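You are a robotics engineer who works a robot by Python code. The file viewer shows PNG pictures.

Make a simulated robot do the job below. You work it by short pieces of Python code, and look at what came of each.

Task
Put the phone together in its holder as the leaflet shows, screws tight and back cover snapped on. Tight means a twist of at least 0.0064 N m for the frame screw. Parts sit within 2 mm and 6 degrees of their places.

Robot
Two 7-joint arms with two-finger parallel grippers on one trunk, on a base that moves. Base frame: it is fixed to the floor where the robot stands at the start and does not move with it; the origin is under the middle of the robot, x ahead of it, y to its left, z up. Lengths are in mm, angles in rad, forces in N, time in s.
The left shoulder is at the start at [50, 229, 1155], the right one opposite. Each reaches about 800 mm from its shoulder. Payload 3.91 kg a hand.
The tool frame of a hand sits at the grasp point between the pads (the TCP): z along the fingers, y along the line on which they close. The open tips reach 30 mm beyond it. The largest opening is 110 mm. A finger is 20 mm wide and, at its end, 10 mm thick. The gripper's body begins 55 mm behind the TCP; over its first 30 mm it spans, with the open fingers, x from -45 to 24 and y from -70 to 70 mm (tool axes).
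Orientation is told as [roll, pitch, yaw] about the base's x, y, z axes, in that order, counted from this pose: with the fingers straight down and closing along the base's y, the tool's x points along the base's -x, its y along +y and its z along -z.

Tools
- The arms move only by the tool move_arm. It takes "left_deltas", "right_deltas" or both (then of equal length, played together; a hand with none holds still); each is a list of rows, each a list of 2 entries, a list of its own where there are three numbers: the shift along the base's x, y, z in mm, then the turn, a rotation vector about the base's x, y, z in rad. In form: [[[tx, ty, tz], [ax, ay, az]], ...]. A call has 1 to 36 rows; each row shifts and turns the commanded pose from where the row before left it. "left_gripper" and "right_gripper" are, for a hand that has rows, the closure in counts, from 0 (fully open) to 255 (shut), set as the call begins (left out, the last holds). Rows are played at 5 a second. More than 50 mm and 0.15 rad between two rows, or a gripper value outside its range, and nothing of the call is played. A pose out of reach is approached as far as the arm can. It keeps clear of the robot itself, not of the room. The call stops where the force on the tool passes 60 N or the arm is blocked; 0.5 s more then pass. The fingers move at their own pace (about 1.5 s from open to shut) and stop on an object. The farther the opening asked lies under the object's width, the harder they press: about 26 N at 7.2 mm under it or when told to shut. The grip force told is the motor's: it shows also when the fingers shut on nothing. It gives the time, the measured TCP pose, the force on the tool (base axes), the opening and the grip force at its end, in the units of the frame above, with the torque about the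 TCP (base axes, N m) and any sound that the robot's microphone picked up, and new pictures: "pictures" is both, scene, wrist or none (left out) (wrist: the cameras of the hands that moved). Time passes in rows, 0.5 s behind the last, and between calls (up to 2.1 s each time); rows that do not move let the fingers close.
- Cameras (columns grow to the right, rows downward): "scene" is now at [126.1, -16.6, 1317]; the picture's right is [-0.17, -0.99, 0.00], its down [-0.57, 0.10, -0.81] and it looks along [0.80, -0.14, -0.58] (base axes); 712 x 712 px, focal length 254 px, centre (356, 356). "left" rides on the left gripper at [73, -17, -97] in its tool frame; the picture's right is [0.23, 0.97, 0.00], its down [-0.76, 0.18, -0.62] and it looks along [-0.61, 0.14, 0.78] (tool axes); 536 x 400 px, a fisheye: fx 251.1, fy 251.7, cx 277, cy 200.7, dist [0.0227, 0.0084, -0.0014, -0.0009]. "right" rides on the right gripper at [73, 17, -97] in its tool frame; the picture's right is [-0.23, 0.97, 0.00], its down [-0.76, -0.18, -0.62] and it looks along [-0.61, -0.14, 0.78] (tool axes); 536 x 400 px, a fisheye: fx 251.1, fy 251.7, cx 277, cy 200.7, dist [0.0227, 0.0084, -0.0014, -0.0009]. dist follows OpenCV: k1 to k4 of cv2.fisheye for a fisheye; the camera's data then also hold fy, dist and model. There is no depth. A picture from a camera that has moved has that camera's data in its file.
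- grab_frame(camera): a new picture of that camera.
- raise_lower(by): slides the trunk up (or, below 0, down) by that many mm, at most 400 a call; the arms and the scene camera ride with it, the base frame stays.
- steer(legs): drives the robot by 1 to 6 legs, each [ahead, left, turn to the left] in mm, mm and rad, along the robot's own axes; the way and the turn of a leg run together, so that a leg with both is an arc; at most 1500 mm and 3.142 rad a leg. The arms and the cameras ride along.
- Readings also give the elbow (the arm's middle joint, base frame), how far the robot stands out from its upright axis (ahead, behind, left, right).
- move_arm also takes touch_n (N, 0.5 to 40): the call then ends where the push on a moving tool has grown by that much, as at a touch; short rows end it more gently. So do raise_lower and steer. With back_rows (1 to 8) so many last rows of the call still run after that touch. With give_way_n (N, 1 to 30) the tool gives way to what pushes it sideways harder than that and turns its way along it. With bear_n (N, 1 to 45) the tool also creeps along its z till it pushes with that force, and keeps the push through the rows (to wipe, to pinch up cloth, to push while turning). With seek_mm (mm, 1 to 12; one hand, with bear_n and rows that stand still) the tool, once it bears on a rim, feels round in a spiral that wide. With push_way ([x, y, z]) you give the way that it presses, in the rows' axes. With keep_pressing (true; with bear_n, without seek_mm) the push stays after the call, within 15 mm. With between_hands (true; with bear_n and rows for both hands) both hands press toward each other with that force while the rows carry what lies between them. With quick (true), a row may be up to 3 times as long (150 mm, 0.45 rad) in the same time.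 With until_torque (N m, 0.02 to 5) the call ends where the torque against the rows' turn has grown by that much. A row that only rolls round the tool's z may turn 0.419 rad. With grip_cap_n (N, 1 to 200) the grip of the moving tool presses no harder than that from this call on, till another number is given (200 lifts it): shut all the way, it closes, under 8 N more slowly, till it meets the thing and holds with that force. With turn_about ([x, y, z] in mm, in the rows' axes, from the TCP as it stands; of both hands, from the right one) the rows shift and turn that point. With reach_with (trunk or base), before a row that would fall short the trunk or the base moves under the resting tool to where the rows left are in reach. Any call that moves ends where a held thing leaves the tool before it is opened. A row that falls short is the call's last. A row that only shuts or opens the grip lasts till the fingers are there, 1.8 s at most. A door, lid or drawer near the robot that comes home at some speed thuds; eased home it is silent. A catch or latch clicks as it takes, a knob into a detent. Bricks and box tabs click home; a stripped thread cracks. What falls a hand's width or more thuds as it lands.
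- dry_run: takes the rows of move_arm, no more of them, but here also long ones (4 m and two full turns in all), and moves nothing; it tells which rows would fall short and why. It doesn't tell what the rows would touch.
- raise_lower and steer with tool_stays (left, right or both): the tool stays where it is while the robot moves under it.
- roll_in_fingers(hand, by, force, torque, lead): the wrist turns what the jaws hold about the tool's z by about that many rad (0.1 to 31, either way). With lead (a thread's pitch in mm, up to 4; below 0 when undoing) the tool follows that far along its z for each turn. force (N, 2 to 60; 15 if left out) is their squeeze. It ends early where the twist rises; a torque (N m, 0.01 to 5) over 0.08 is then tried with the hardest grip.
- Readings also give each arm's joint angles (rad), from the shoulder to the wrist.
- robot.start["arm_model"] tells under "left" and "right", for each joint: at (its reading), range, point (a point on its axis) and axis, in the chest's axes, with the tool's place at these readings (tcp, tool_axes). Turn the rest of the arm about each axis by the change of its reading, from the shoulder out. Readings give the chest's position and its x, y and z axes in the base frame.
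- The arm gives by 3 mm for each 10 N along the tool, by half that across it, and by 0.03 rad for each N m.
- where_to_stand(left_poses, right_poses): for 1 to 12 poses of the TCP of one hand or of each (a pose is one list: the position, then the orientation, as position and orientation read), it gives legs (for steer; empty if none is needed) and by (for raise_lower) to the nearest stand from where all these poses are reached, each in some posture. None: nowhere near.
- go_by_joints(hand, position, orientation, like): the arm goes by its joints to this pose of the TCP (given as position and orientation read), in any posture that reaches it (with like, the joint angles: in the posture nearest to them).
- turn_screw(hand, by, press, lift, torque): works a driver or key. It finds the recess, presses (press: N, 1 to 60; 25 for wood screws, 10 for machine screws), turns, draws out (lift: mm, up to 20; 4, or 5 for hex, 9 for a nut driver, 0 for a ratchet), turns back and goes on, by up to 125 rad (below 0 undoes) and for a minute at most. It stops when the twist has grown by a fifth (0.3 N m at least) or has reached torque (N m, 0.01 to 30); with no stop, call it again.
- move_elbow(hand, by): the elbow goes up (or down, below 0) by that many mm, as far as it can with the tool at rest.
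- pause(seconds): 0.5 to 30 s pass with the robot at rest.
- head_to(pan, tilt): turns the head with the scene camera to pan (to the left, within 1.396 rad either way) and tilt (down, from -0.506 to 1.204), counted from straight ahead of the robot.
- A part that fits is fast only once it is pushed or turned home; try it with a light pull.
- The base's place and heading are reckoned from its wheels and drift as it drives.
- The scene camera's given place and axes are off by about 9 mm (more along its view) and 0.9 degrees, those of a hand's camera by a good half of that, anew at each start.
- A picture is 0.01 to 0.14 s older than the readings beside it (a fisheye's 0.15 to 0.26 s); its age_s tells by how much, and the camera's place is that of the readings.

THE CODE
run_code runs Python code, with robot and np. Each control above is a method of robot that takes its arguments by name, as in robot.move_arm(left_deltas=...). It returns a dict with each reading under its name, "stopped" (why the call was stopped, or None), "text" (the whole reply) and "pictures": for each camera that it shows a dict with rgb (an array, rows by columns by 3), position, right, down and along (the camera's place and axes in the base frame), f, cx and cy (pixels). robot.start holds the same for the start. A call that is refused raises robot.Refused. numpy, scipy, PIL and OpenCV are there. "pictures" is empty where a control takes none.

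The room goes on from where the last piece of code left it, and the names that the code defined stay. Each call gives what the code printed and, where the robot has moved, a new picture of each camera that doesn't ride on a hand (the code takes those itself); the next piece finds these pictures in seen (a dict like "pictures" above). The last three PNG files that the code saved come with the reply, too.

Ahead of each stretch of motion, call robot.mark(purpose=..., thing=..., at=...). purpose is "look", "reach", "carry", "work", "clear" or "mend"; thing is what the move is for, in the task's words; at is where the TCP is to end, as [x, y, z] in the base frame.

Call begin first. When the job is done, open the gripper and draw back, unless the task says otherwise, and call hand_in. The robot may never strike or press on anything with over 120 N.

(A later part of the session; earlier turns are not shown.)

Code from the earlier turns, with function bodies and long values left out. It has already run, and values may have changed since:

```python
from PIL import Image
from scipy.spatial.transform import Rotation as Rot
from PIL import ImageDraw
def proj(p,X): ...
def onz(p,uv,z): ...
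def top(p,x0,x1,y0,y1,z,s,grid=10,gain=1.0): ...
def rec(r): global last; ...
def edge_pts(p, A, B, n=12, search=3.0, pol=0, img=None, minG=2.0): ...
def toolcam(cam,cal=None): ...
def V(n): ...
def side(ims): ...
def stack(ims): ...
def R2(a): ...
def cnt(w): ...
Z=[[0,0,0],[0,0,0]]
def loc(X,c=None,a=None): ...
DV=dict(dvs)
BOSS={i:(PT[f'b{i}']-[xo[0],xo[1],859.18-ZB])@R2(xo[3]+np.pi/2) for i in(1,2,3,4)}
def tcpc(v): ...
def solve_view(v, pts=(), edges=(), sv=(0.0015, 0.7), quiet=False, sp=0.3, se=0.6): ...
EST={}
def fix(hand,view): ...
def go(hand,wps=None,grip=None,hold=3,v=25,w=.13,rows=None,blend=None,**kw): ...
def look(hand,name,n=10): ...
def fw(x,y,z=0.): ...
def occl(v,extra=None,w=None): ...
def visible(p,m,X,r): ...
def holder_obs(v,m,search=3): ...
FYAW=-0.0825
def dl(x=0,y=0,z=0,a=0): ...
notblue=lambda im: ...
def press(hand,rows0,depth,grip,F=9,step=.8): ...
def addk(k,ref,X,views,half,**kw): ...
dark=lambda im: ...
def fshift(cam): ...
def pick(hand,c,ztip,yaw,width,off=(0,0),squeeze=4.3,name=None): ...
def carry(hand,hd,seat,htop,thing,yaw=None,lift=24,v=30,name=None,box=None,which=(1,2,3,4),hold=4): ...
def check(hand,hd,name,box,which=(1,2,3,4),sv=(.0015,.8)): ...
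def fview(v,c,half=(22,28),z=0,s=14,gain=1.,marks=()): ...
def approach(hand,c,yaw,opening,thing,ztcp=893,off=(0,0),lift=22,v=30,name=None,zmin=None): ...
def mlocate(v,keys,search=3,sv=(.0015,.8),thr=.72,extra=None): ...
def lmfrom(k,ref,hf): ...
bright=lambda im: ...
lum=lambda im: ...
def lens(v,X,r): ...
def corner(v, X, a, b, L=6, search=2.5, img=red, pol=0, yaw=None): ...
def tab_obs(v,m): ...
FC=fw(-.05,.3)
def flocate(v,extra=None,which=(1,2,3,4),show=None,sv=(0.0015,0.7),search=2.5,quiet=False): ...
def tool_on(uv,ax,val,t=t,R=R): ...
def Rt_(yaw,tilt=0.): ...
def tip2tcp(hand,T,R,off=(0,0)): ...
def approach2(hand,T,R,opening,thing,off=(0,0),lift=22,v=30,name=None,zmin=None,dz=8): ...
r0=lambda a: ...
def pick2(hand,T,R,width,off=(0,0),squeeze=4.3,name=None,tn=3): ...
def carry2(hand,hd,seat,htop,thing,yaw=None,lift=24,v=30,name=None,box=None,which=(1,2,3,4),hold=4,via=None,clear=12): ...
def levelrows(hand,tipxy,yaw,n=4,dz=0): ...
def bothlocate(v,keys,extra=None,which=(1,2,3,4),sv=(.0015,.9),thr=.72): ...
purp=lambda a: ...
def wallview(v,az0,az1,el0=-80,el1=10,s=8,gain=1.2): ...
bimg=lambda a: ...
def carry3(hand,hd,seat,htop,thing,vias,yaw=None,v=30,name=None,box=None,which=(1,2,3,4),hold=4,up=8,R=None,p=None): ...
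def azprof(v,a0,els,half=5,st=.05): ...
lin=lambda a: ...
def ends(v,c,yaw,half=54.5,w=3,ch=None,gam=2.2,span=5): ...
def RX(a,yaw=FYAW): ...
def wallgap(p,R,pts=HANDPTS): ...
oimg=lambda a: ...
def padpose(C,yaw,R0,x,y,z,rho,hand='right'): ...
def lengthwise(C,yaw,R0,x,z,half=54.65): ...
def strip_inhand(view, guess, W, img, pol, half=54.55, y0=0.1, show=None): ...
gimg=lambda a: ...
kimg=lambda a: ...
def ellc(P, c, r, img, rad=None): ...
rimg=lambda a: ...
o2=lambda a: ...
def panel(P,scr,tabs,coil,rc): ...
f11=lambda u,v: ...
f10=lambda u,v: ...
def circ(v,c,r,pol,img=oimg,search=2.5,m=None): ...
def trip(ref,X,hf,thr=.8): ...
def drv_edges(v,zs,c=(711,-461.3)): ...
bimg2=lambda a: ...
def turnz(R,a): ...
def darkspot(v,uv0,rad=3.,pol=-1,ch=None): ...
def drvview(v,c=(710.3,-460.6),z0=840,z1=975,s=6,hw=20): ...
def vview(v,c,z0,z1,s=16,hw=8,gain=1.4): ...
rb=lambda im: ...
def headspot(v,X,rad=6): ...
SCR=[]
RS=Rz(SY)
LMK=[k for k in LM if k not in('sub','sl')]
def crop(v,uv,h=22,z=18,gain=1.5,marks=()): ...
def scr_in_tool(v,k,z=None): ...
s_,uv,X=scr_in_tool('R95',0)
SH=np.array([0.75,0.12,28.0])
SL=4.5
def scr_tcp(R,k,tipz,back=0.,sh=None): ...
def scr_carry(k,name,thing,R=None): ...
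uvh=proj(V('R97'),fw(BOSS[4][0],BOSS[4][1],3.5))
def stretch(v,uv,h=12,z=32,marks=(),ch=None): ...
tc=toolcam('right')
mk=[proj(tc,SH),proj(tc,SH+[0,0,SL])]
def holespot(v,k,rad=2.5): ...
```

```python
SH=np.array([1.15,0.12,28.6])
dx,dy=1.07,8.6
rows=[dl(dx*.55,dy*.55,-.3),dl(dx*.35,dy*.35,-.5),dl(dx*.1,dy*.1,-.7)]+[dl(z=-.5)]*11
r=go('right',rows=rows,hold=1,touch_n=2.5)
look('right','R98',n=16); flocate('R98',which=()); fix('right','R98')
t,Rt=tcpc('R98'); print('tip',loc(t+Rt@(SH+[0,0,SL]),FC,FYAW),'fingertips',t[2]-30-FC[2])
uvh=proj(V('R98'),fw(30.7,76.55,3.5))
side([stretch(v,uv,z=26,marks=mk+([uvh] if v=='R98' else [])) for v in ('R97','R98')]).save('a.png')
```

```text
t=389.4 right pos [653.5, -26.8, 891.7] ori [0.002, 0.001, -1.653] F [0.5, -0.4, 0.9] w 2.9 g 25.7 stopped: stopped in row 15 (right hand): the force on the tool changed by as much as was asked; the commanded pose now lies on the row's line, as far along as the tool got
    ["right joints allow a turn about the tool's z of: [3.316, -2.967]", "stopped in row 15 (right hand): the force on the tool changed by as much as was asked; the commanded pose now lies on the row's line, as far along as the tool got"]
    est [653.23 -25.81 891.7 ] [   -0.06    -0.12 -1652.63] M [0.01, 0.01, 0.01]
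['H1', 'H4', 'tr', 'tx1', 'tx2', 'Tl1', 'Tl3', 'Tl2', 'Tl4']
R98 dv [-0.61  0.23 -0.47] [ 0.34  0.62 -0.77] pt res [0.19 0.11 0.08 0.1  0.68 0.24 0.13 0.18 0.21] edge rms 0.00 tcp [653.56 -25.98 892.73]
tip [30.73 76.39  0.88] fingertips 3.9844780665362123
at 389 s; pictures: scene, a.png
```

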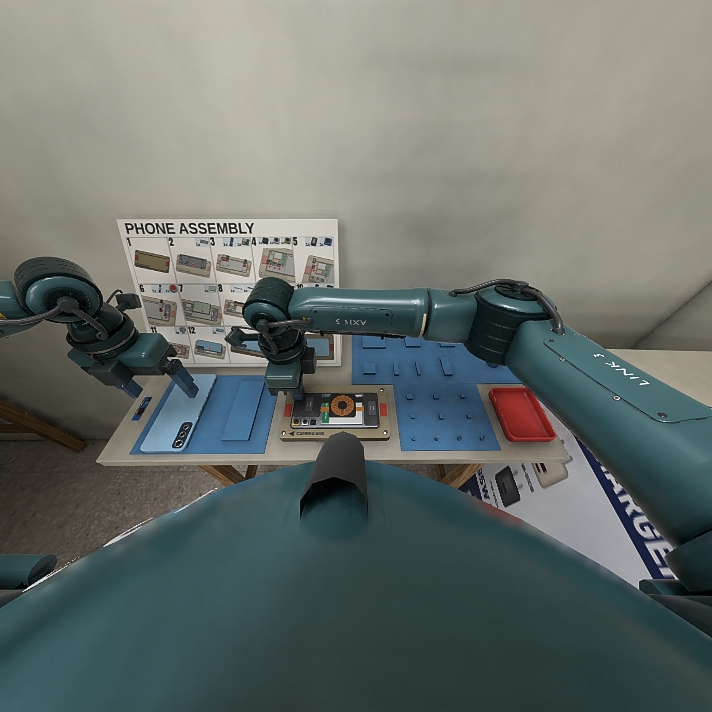

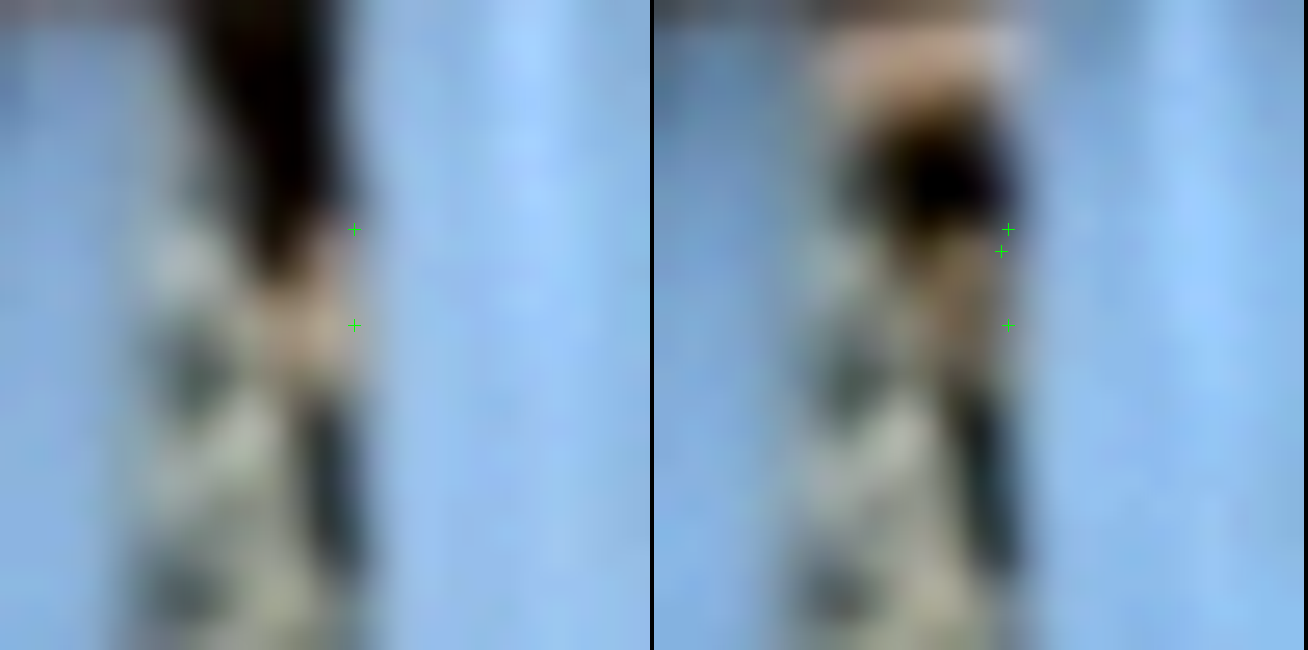

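```python
robot.mark(purpose='clear',thing='first screw',at=[float(x_) for x_ in EST['right'][0]+[0,0,5]])
r=go('right',rows=[Z,Z,Z,dl(z=1.5),dl(z=3.5)],grip=cnt(12),hold=3)
look('right','R99',n=16); flocate('R99',which=()); fix('right','R99')
uvh=proj(V('R99'),fw(30.7,76.55,4.1))
side([crop('R99',uvh,marks=[uvh],gain=1.8),stretch('R99',uvh,marks=[proj(V('R99'),fw(30.7,76.55,z_)) for z_ in (4,5,6,7,8)])]).save('a.png')
```

```text
t=391.4 right pos [652.6, -25.2, 896.6] ori [0.002, 0.001, -1.653] F [0.6, 0.9, -1.3] w 11.7 g 0.1 stopped: None
    ["right joints allow a turn about the tool's z of: [3.316, -2.967]"]
    est [653.56 -25.98 897.73] [   -0.32    -0.69 -1652.12] M [-0.02, 0.0, -0.03]
['H1', 'H4', 'tr', 'tx1', 'tx2', 'Tl1', 'Tl3', 'Tl2', 'Tl4']
R99 dv [ 0.29  0.03 -0.11] [-0.04 -0.81 -0.56] pt res [0.04 0.16 0.05 0.08 0.63 0.08 0.13 0.08 0.14] edge rms 0.00 tcp [653.84 -25.01 897.65]
at 391 s; pictures: scene, a.png
```

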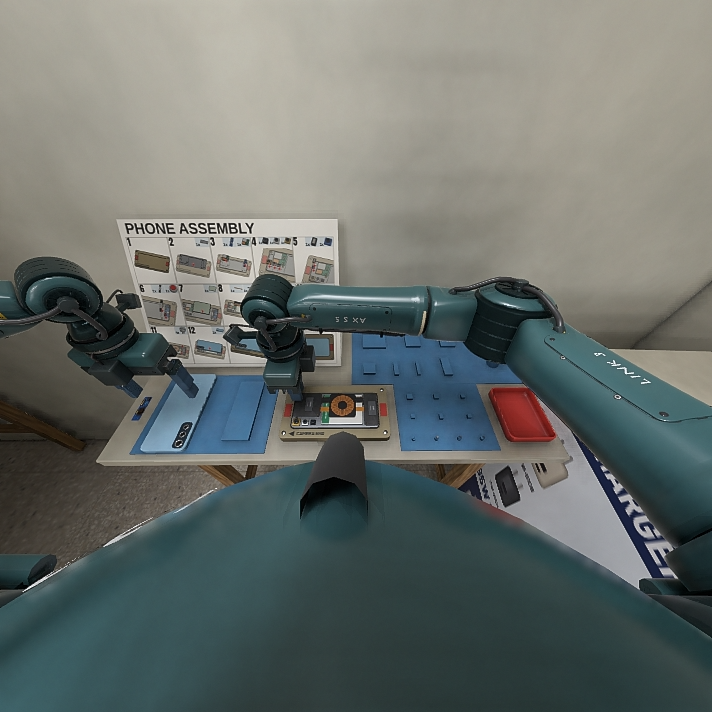

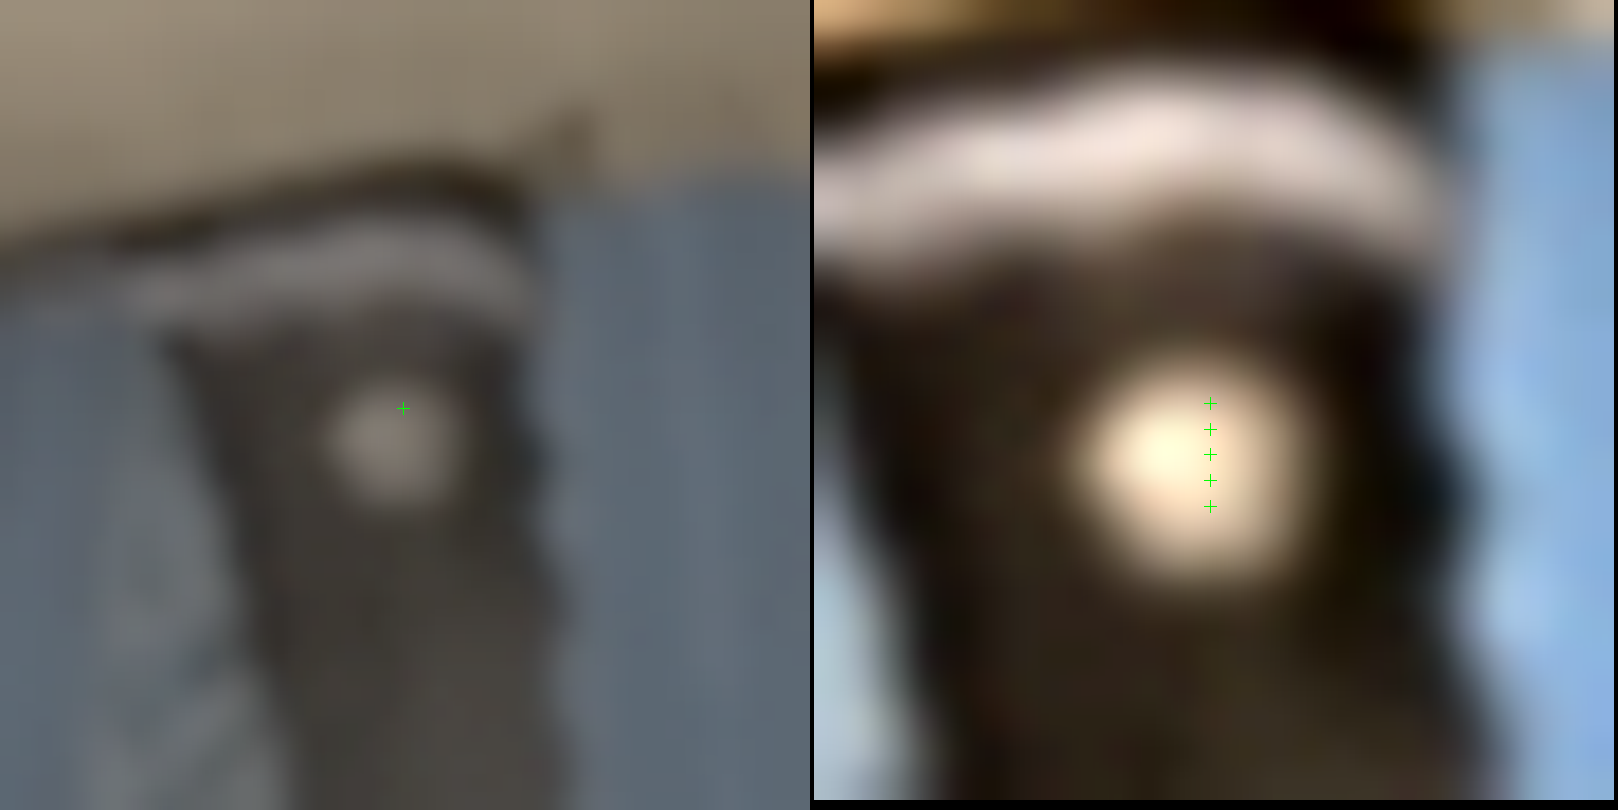

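```python
top(V('R86'),530,690,-400,-210,849.3,6,grid=10,gain=1.3).save('a.png')
top(V('R95'),530,760,-400,-210,849.3,5,grid=10,gain=1.3).save('b.png')
```

```text
at 391 s; pictures: a.png, b.png
```

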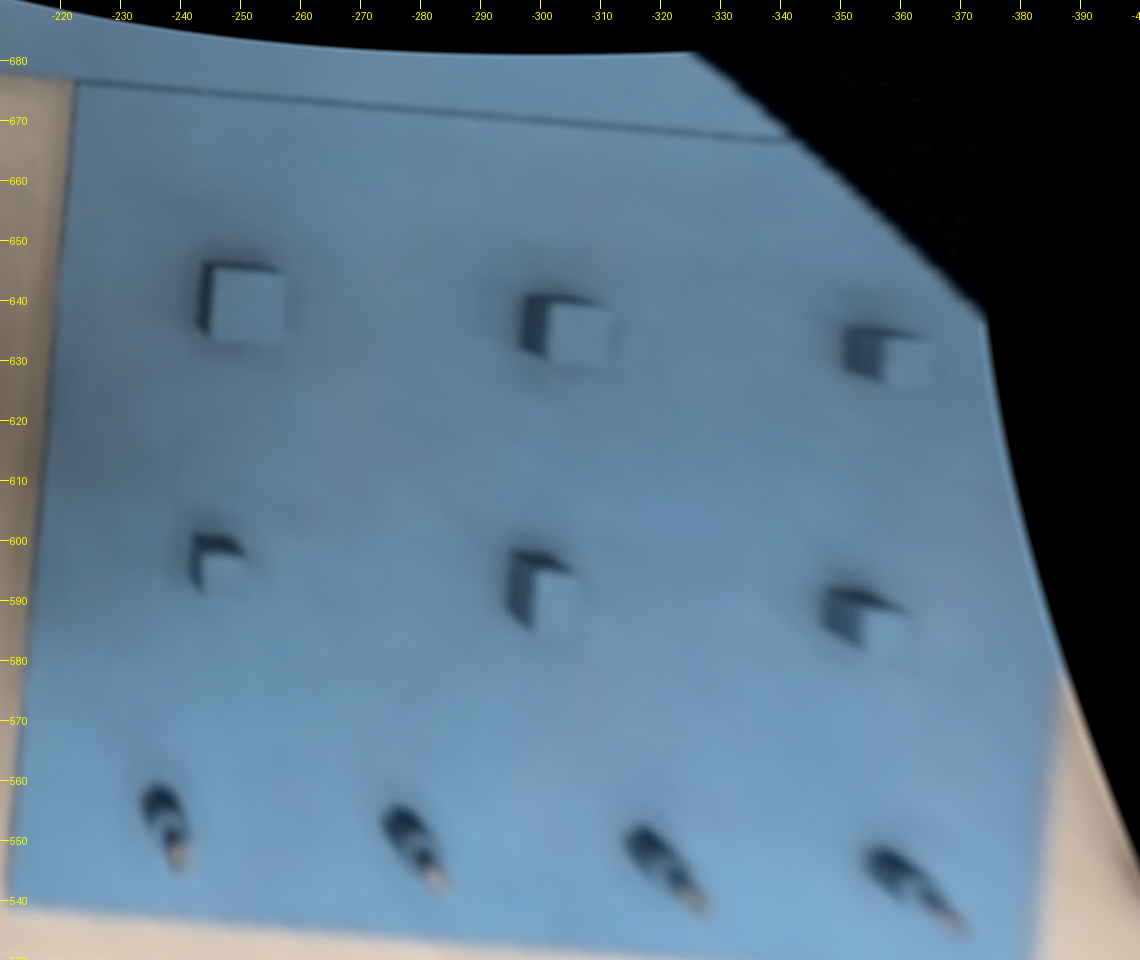

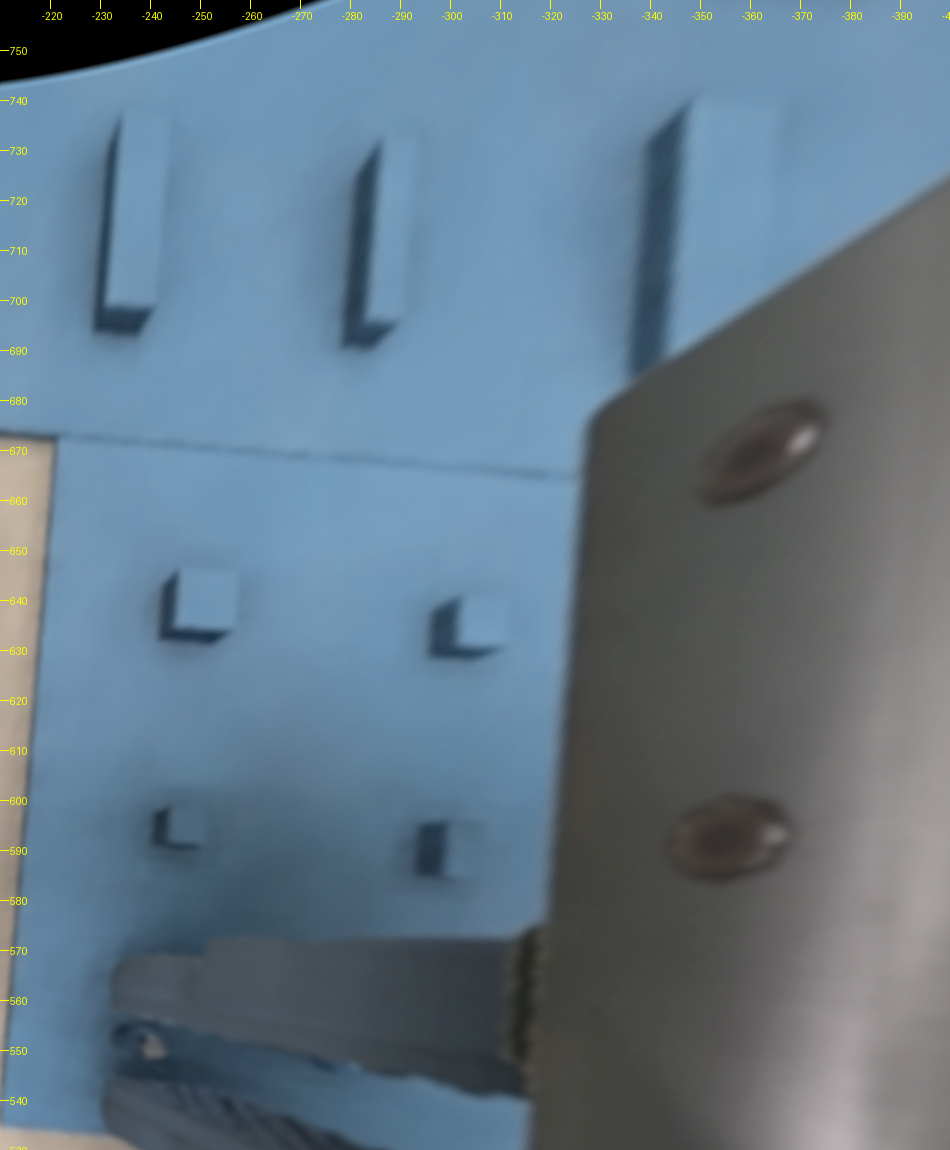

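```python
ex_,ey_=R2(FYAW)[:,0],R2(FYAW)[:,1]
EDG=[]
def addedge(c,dirn,half,nrm,ch,need=True): EDG.append(dict(c=np.array(c,float),d=np.array(dirn),h=half,n=np.array(nrm),ch=ch,need=need))
lumc=lambda im:im.astype(np.float32).mean(2)
redc=lambda im:im[...,0].astype(np.float32)-im[...,2]
for (x_,y_,L_,W_) in [(639.3,-251.3,12,12),(634.8,-306.5,10,10),(630.2,-361.3,8,8),(594.6,-247.3,7,7),(590.2,-302.3,12,7),(585.5,-357.3,8,8),(718,-238,39,9),(714.5,-289.3,38,7),(712,-355,56,18)]:
    c=np.array([x_,y_,849.3])
    addedge(c+ey_*W_/2,ex_,L_/2-1.8,ey_,lumc); addedge(c-ey_*W_/2,ex_,L_/2-1.8,-ey_,lumc); addedge(c-ex_*L_/2,ey_,W_/2-1.8,-ex_,lumc)
for s__ in (-65,-25,15,55): addedge(np.array([532.3,-296.,843.])+ey_*s__,ey_,14,-ex_,redc,False)
for s__ in (-40,0,40): addedge(np.array([603,-216.,843.])+ex_*s__,ex_,14,ey_,redc,False); addedge(np.array([590,-386.,843.])+ex_*s__,ex_,14,-ey_,redc,False)
def edge_obs(v,search=3.,extra=None,use=None):
    p=V(v); m=occl(v,extra); out=[]; cache={}
    for i,e in enumerate(EDG):
        if use is not None and not e.get('ok'): continue
        d_=p['position']-e['c']
        if np.linalg.norm(d_)>270: continue
        if e['need'] and (d_@e['n'])/d_[2]*6*251/np.linalg.norm(d_)<2.6: continue
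        A,B=e['c']-e['d']*e['h'],e['c']+e['d']*e['h']
        if not all(visible(p,m,X,2.5) for X in (A,e['c'],B)): continue
        # polarity: inside brighter (lum) or outside redder (mat border)
        u0,u1=proj(p,e['c']),proj(p,e['c']+e['d']); tg=u1-u0; nr=np.array([tg[1],-tg[0]]); sg=np.sign(nr@(proj(p,e['c']+e['n'])-u0))
        pol=-sg if e['need'] else sg
        if e['ch'] not in cache: cache[e['ch']]=e['ch'](p['rgb'])
        E=edge_pts(p,A,B,n=4,search=search,pol=pol,img=cache[e['ch']],minG=2.5)
        for t,u,n_ in E: out.append((i,A+t*(B-A),u,n_))
    return out
refs=['R92','R93','R94','R95','R96','R4','R14','R19','R20','R37','R38','R47','R48','R85','R86','R66','R67','R73','R74']
for it in range(2):
    acc={}
    for v in refs:
        for i,X,u,n_ in edge_obs(v,search=4.5 if it==0 else 2):
            acc.setdefault(i,[]).append(((onz(V(v),u,X[2])-X)@EDG[i]['n'],v))
    for i,a_ in acc.items():
        o_=np.array([q[0] for q in a_]); EDG[i]['c']=EDG[i]['c']+EDG[i]['n']*np.median(o_); EDG[i]['ok']=len(o_)>=6
        if it: print(i,np.round(EDG[i]['c'],1),len(o_),'sd %.2f'%(1.48*np.median(abs(o_-np.median(o_)))))
def matlocate(v,pts=(),sv=(.0015,.7),extra=None):
    for s__ in (3,1.8):
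        E=edge_obs(v,search=s__,extra=extra,use=True); solve_view(v,pts,[(X,u,n_) for i,X,u,n_ in E],sv=sv,quiet=s__==3,se=.8)
    print('   edges',sorted(set(i for i,*_ in E)))
for v in ['R92','R93','R94','R95']:
    d0=DV[v].copy(); t0=tcpc(v)[0]; matlocate(v); print('   diff',tcpc(v)[0]-t0); DV[v]=d0
```

```text
0 [ 639.8 -245.3  849.3] 40 sd 0.11
2 [ 634.1 -250.9  849.3] 28 sd 0.21
3 [ 635.2 -301.5  849.3] 48 sd 0.25
5 [ 630.9 -306.2  849.3] 32 sd 0.39
9 [ 594.9 -243.7  849.3] 48 sd 0.21
12 [ 590.5 -299.2  849.3] 60 sd 0.24
18 [ 718.4 -232.7  849.3] 20 sd 0.11
20 [ 698.7 -236.4  849.3] 20 sd 0.29
21 [ 714.9 -284.7  849.3] 28 sd 0.14
23 [ 695.7 -287.7  849.3] 20 sd 0.34
31 [ 563.  -214.1  843. ] 56 sd 0.29
33 [ 602.9 -217.5  843. ] 52 sd 0.26
35 [ 642.7 -220.9  843. ] 36 sd 0.10
11 [ 591.8 -247.1  849.3] 19 sd 0.24
27 [ 520.9 -360.3  843. ] 28 sd 0.45
28 [ 524.  -320.4  843. ] 48 sd 0.41
6 [ 630.5 -357.1  849.3] 27 sd 0.43
15 [ 585.8 -353.8  849.3] 22 sd 0.22
24 [ 712.9 -343.5  849.3] 15 sd 0.10
26 [ 686.7 -352.9  849.3] 6 sd 0.00
14 [ 585.7 -301.9  849.3] 8 sd 0.17
R92 dv [ 0.27  0.05 -0.94] [-0.21 -0.52  0.09] pt res [] edge rms 0.20 tcp [ 551.06 -238.91  886.23]
   edges [0, 2, 3, 5, 9, 12, 18, 20, 21, 23, 31, 33, 35]
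   diff [0.05 0.06 0.25]
R93 dv [ 0.2   0.52 -0.6 ] [ 0.01 -0.44 -0.97] pt res [] edge rms 0.21 tcp [ 551.37 -238.06  882.2 ]
   edges [0, 2, 3, 5, 9, 12, 18, 20, 21, 23, 31, 33, 35]
   diff [ 0.1  -0.05  0.1 ]
R94 dv [-0.32 -0.59 -0.42] [-0.79  0.35  0.54] pt res [] edge rms 0.17 tcp [ 550.14 -239.88  881.48]
   edges [0, 2, 3, 5, 9, 12, 18, 20, 21, 23, 31, 33, 35]
   diff [ 0.02 -0.03 -0.12]
R95 dv [ 0.34  0.41 -0.24] [ 0.5  -0.4  -0.19] pt res [] edge rms 0.19 tcp [ 551.08 -239.1   881.52]
   edges [0, 2, 3, 5, 9, 12, 18, 20, 21, 23, 31, 33, 35]
   diff [-0.19  0.04  0.19]
at 391 s; pictures: none, as the robot has not moved
```

```python
def scr_meas(v,k):
    matlocate(v); fix('right',v); s1,uv,X=scr_in_tool(v,k); t,Rt=tcpc(v); s2=Rt.T@(SCR[k]-t)
    print('   screw in tool: blob',s1,'map',s2,'reading z',last['right_position'][2]-SCR[k][2]); return (s1+s2)/2,uv
def scr_reach(k,name,thing,xoff=4.):
    approach2('right',SCR[k]+[0,0,3.5],RS,12,thing,off=(xoff-.7,0),lift=10,name=name,dz=5)
    return scr_meas(name,k)
s_,uv=scr_reach(1,'R100','second screw')
crop('R100',uv,marks=[uv]).save('a.png')
```

```text
t=395.3 right pos [546.5, -285.6, 885.5] ori [0.002, 0.001, -1.653] F [-0.7, -0.3, -0.3] w 11.7 g 0.0 stopped: None
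    ["right joints allow a turn about the tool's z of: [3.142, -2.967]"]
    est [ 547.13 -284.55  886.43] [    0.6      0.3  -1653.21] M [0.0, 0.02, -0.02]
R100 dv [ 0.5  -0.87  0.59] [ 0.15  0.86 -0.44] pt res [] edge rms 0.48 tcp [ 547.07 -284.89  887.27]
   edges [2, 3, 5, 6, 12, 15, 20, 21, 23, 24, 26, 31, 33, 35]
   screw in tool: blob [ 4.42  0.15 33.95] map [ 4.78  0.44 33.95] reading z 32.178115134148015
at 395 s; pictures: scene, a.png
```

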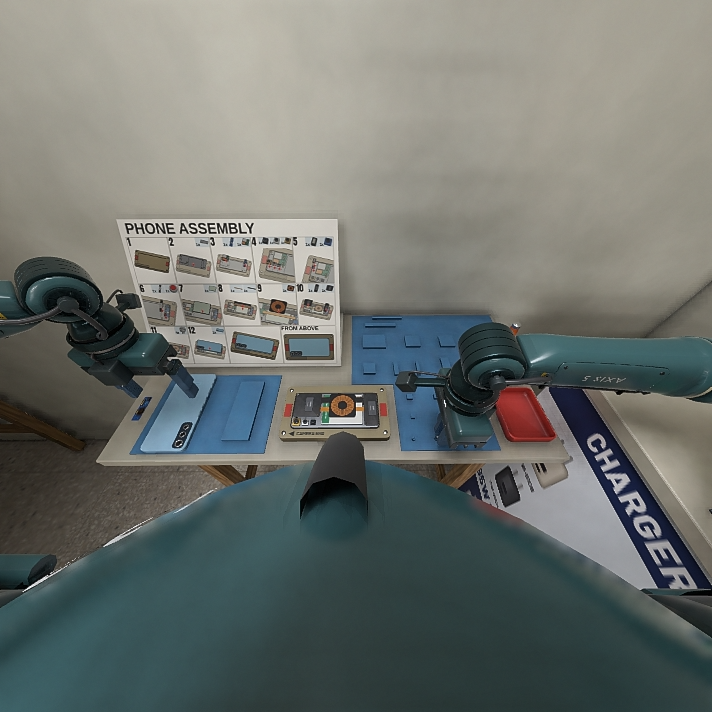

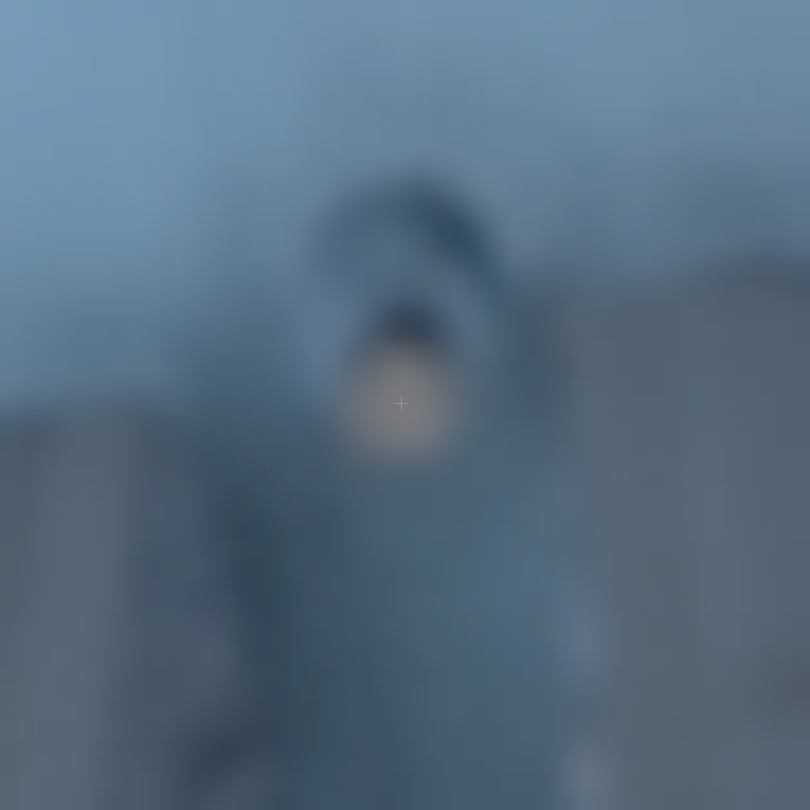

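```python
def scr_down(k,name,d_tool,dz,close=True):
    Rt=EST['right'][1]; d_=Rt@np.array([d_tool[0],d_tool[1],0.])
    fr=[(.5,.38),(.35,.33),(.15,.19),(0,.10)]
    rows=[[[float(d_[0]*a_),float(d_[1]*a_),float(dz*b_)],[0,0,0]] for a_,b_ in fr] if abs(dz)>1.5 else [[[float(d_[0]),float(d_[1]),float(dz)],[0,0,0]]]
    go('right',rows=rows,hold=3,touch_n=3); look('right',name,n=14); s_,uv=scr_meas(name,k); ims=[stretch(name,uv,z=24,marks=[uv])]
    ok=abs(s_[1]-.12)<.5 and 27.8<s_[2]<29.0
    if ok and close:
        go('right',rows=[Z]*5,grip=254,hold=0); look('right',name+'c',n=14); DV[name+'c']=np.zeros(6); ims.append(stretch(name+'c',uv,z=24,marks=[uv]))
    side(ims).save('a.png'); print('closed' if ok and close else 'NOT closed',s_); return s_,uv,ok
s_,uv,ok=scr_down(1,'R101',(0.2,0.1),-5.0)
```

```text
t=396.9 right pos [547.8, -285.9, 881.4] ori [0.002, 0.001, -1.653] F [0.4, 0.0, -0.1] w 11.7 g 0.1 stopped: None
    ["right joints allow a turn about the tool's z of: [3.142, -2.967]"]
    est [ 547.18 -284.7   882.27] [    0.41     0.86 -1654.21] M [0.0, 0.03, -0.02]
R101 dv [ 0.59 -0.6   0.22] [ 0.33  0.54 -0.49] pt res [] edge rms 0.51 tcp [ 547.41 -284.84  882.95]
   edges [2, 3, 5, 6, 12, 15, 21, 23, 24, 26, 31, 33, 35]
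   screw in tool: blob [ 4.38 -0.1  29.63] map [ 4.68  0.11 29.63] reading z 28.078115134147993
NOT closed [ 4.53  0.01 29.63]
at 397 s; pictures: scene, a.png
```

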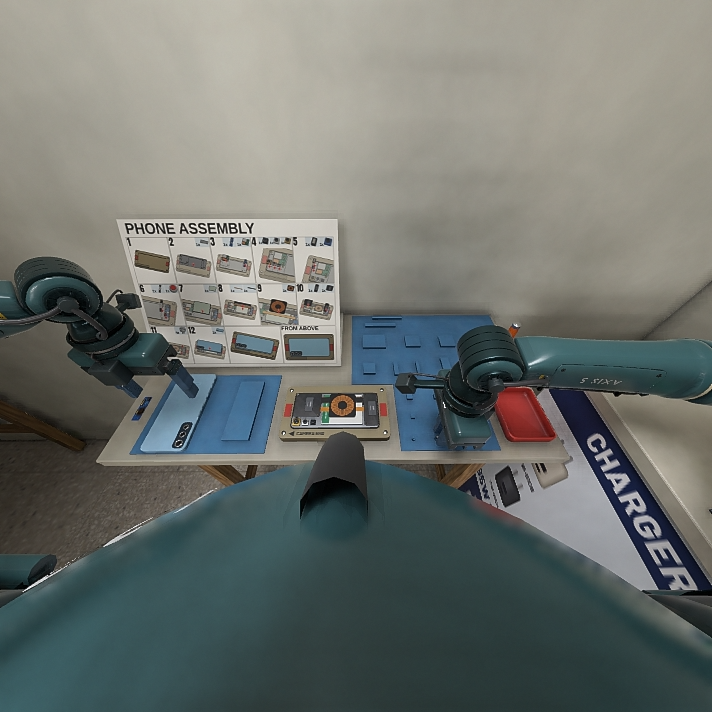

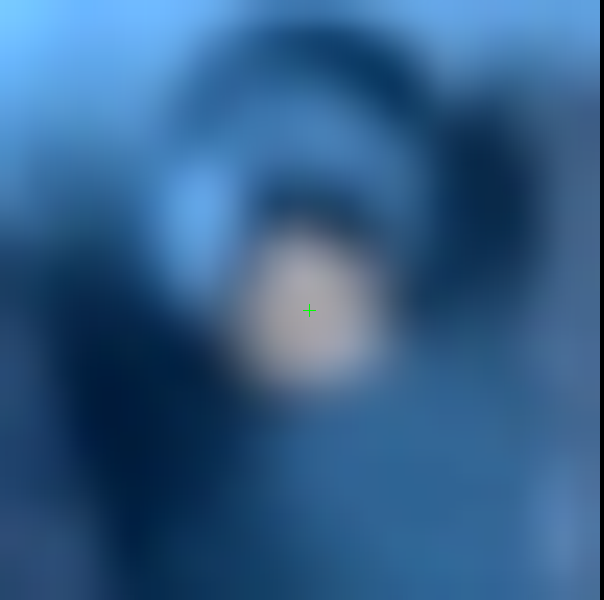

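```python
s_,uv,ok=scr_down(1,'R102',(0.,0.),-0.8)
```

```text
t=397.9 right pos [547.1, -285.3, 881.1] ori [0.002, 0.001, -1.653] F [0.1, -0.6, -0.8] w 11.7 g 0.1 stopped: None
    ["right joints allow a turn about the tool's z of: [3.142, -2.967]"]
    est [ 547.41 -284.84  882.15] [    0.22     1.51 -1654.76] M [0.0, -0.02, -0.02]
R102 dv [ 0.77 -0.89 -0.11] [0.07 0.06 0.09] pt res [] edge rms 0.49 tcp [ 547.36 -284.85  882.06]
   edges [2, 3, 5, 6, 12, 21, 23, 24, 26, 31, 33, 35]
   screw in tool: blob [ 4.52 -0.27 28.75] map [ 4.68  0.17 28.75] reading z 27.778115134148038
t=399.3 right pos [547.2, -285.2, 881.1] ori [0.002, 0.001, -1.653] F [0.2, 0.9, -0.6] w 2.8 g 26.5 stopped: None
    ["right joints allow a turn about the tool's z of: [3.142, -2.967]"]
    est [ 547.36 -284.85  882.06] [   -0.35     2.44 -1655.23] M [-0.05, -0.03, -0.01]
closed [ 4.6  -0.05 28.75]
at 399 s; pictures: scene, a.png
```

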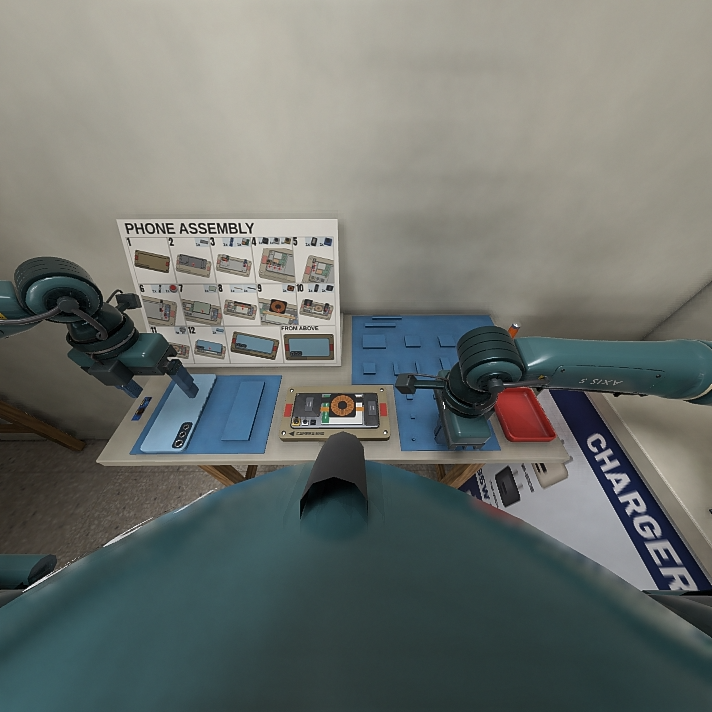

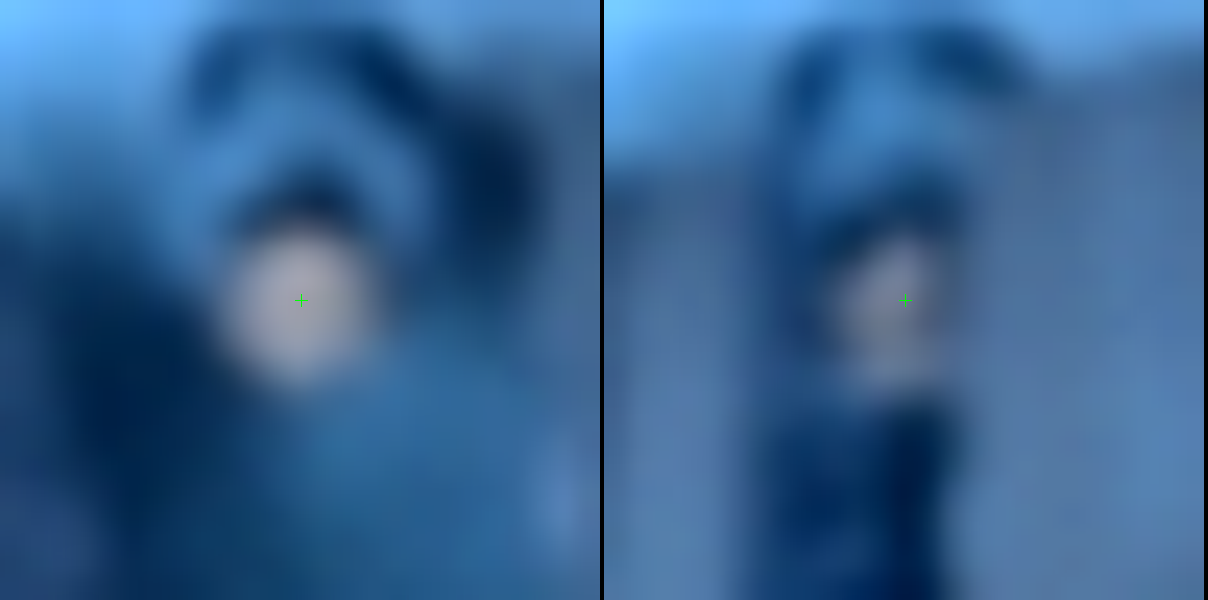

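```python
def scr_carry(k,name,thing,back=7):
    R=RS; EST['right'][1]=RS.copy()
    p=scr_tcp(R,k,7.5,back=back); p0=EST['right'][0]
    robot.mark(purpose='carry',thing=thing,at=list(map(float,scr_tcp(R,k,2))))
    dirn=p-p0; dirn[2]=0; dirn/=np.linalg.norm(dirn); zt=FC[2]+30+17
    go('right',[(p0+[0,0,2],None,1.),(p0+[0,0,8],None,6),(np.r_[(p0+dirn*14)[:2],zt-4],None,12),(np.r_[(p0+dirn*40)[:2],zt],None,26),(np.r_[(p-dirn*24)[:2],zt],R,30),(p-dirn*5+[0,0,2.5],R,11),(p,R,4)],hold=4)
    pri=EST['right'][0].copy()
    look('right',name,n=16); flocate(name,which=()); fix('right',name)
    t,Rt=tcpc(name); tip=loc(t+Rt@(SH+[0,0,SL]),FC,FYAW); uh,hl=holespot(name,k)
    print('tip',tip,'prior-post',(pri-t)@R2(FYAW),'hole',hl,'boss',BOSS[k]); 
    return tip,(pri-t)@R2(FYAW),hl,uh
SH=np.array([4.5,0.12,28.5])
tip,pp,hl,uh=scr_carry(3,'R103','second screw')
mk=[proj(tc,SH),proj(tc,SH+[0,0,SL])]
side([stretch('R102c',uv,z=22,marks=mk),stretch('R103',uv,z=22,marks=mk),crop('R103',uv,h=24,z=11,marks=[uh],gain=1.8)]).save('a.png')
```

```text
t=403.6 right pos [604.6, -78.1, 898.4] ori [0.002, 0.001, -1.653] F [-0.1, 0.6, 0.0] w 3.3 g 26.0 stopped: None
    ["right joints allow a turn about the tool's z of: [2.967, -2.967]"]
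    est [605.24 -76.61 899.  ] [    0.6      0.3  -1653.21] M [-0.01, -0.01, 0.0]
['H1', 'H4', 'tr', 'tx1', 'tx2', 'Tl1', 'Tl3', 'Tl2', 'Tl4']
R103 dv [-0.35 -0.55 -0.36] [-1.06  0.24 -0.13] pt res [0.28 0.07 0.14 0.05 0.45 0.08 0.1  0.08 0.13] edge rms 0.00 tcp [604.12 -76.4  899.27]
tip [-14.37  25.44   7.52] prior-post [ 1.13 -0.12 -0.28] hole [-12.63  33.12   3.5 ] boss [-13.02  32.98   3.  ]
at 404 s; pictures: scene, a.png
```

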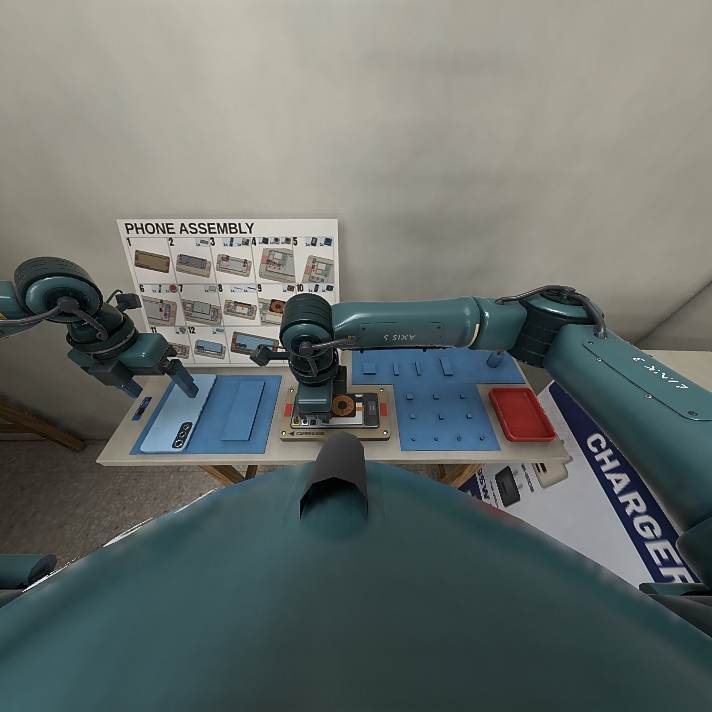

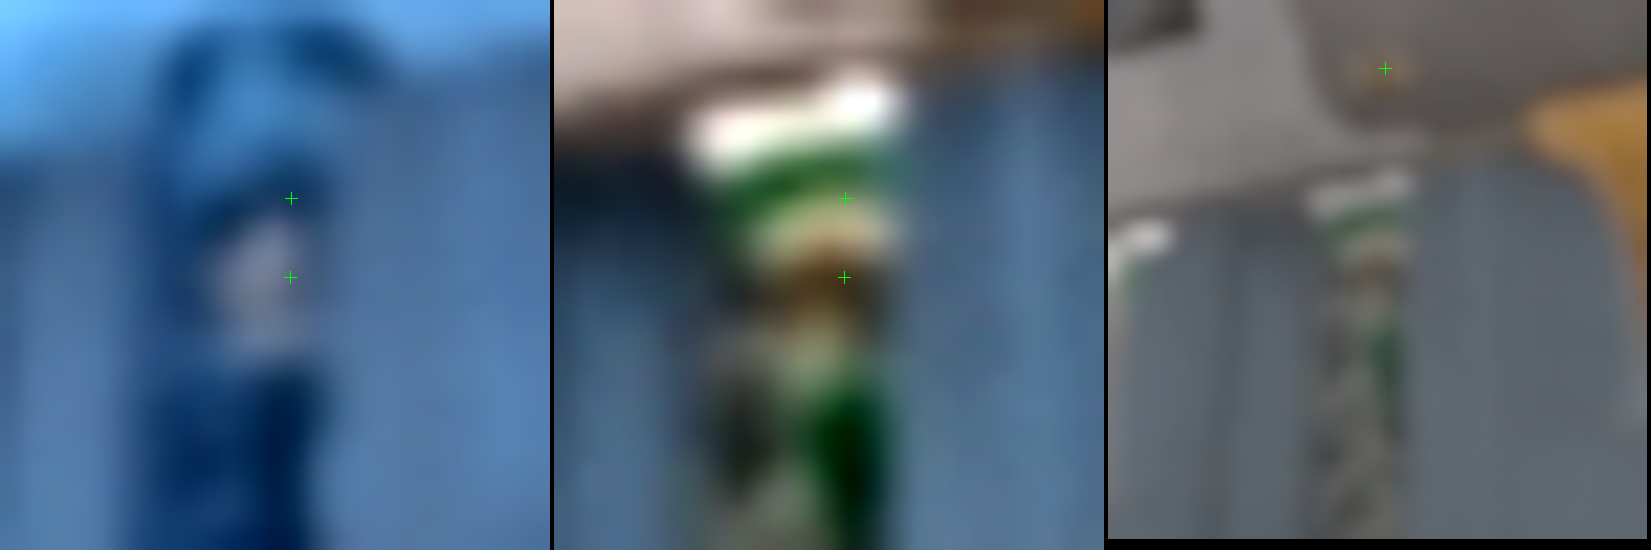

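```python
def scr_outline(I,uvc,h,z,S,tilt,col=(255,0,0)):
    d=ImageDraw.Draw(I); u0,v0=np.round(uvc).astype(int); Ry=Rot.from_rotvec([0,tilt,0]).as_matrix(); piv=S+[0,0,.6]
    for r_,z_ in [(1.7,-.6),(1.7,.6),(.8,3.9)]:
        P_=np.array([piv+Ry@[r_*np.cos(a_),r_*np.sin(a_),z_] for a_ in np.linspace(0,6.29,30)]); q=proj(tc,P_)
        d.line([((a_[0]-u0+h+.5)*z,(a_[1]-v0+h+.5)*z) for a_ in q],fill=col)
    return I
look('right','R103',n=30); flocate('R103',which=()); fix('right','R103')
A_=[scr_outline(stretch('R103',uv,h=10,z=26),uv,10,26,SH,t_) for t_ in (0,-.8,-1.5)]
B_=[stretch('R103',uv,h=10,z=26),stretch('R103',uv,h=10,z=26,ch=lambda c:(c[...,0]-c[...,1])/(c.sum(2)+10)),scr_outline(stretch('R102c',uv,h=10,z=26),uv,10,26,SH,0)]
stack([side(A_),side(B_)]).save('a.png')
side([fview('R103',(-12,24),half=(14,14),z=2.9,s=24,gain=1.6),fview('R90',(-12,24),half=(14,14),z=2.9,s=24,gain=1.6)]).save('b.png')
```

```text
['H1', 'H4', 'tr', 'tx1', 'tx2', 'Tl1', 'Tl3', 'Tl2', 'Tl4']
R103 dv [-0.21 -0.04 -0.09] [-0.05 -0.02  0.01] pt res [0.19 0.12 0.23 0.11 0.44 0.07 0.22 0.03 0.12] edge rms 0.00 tcp [604.07 -76.4  899.27]
at 404 s; pictures: a.png, b.png
```

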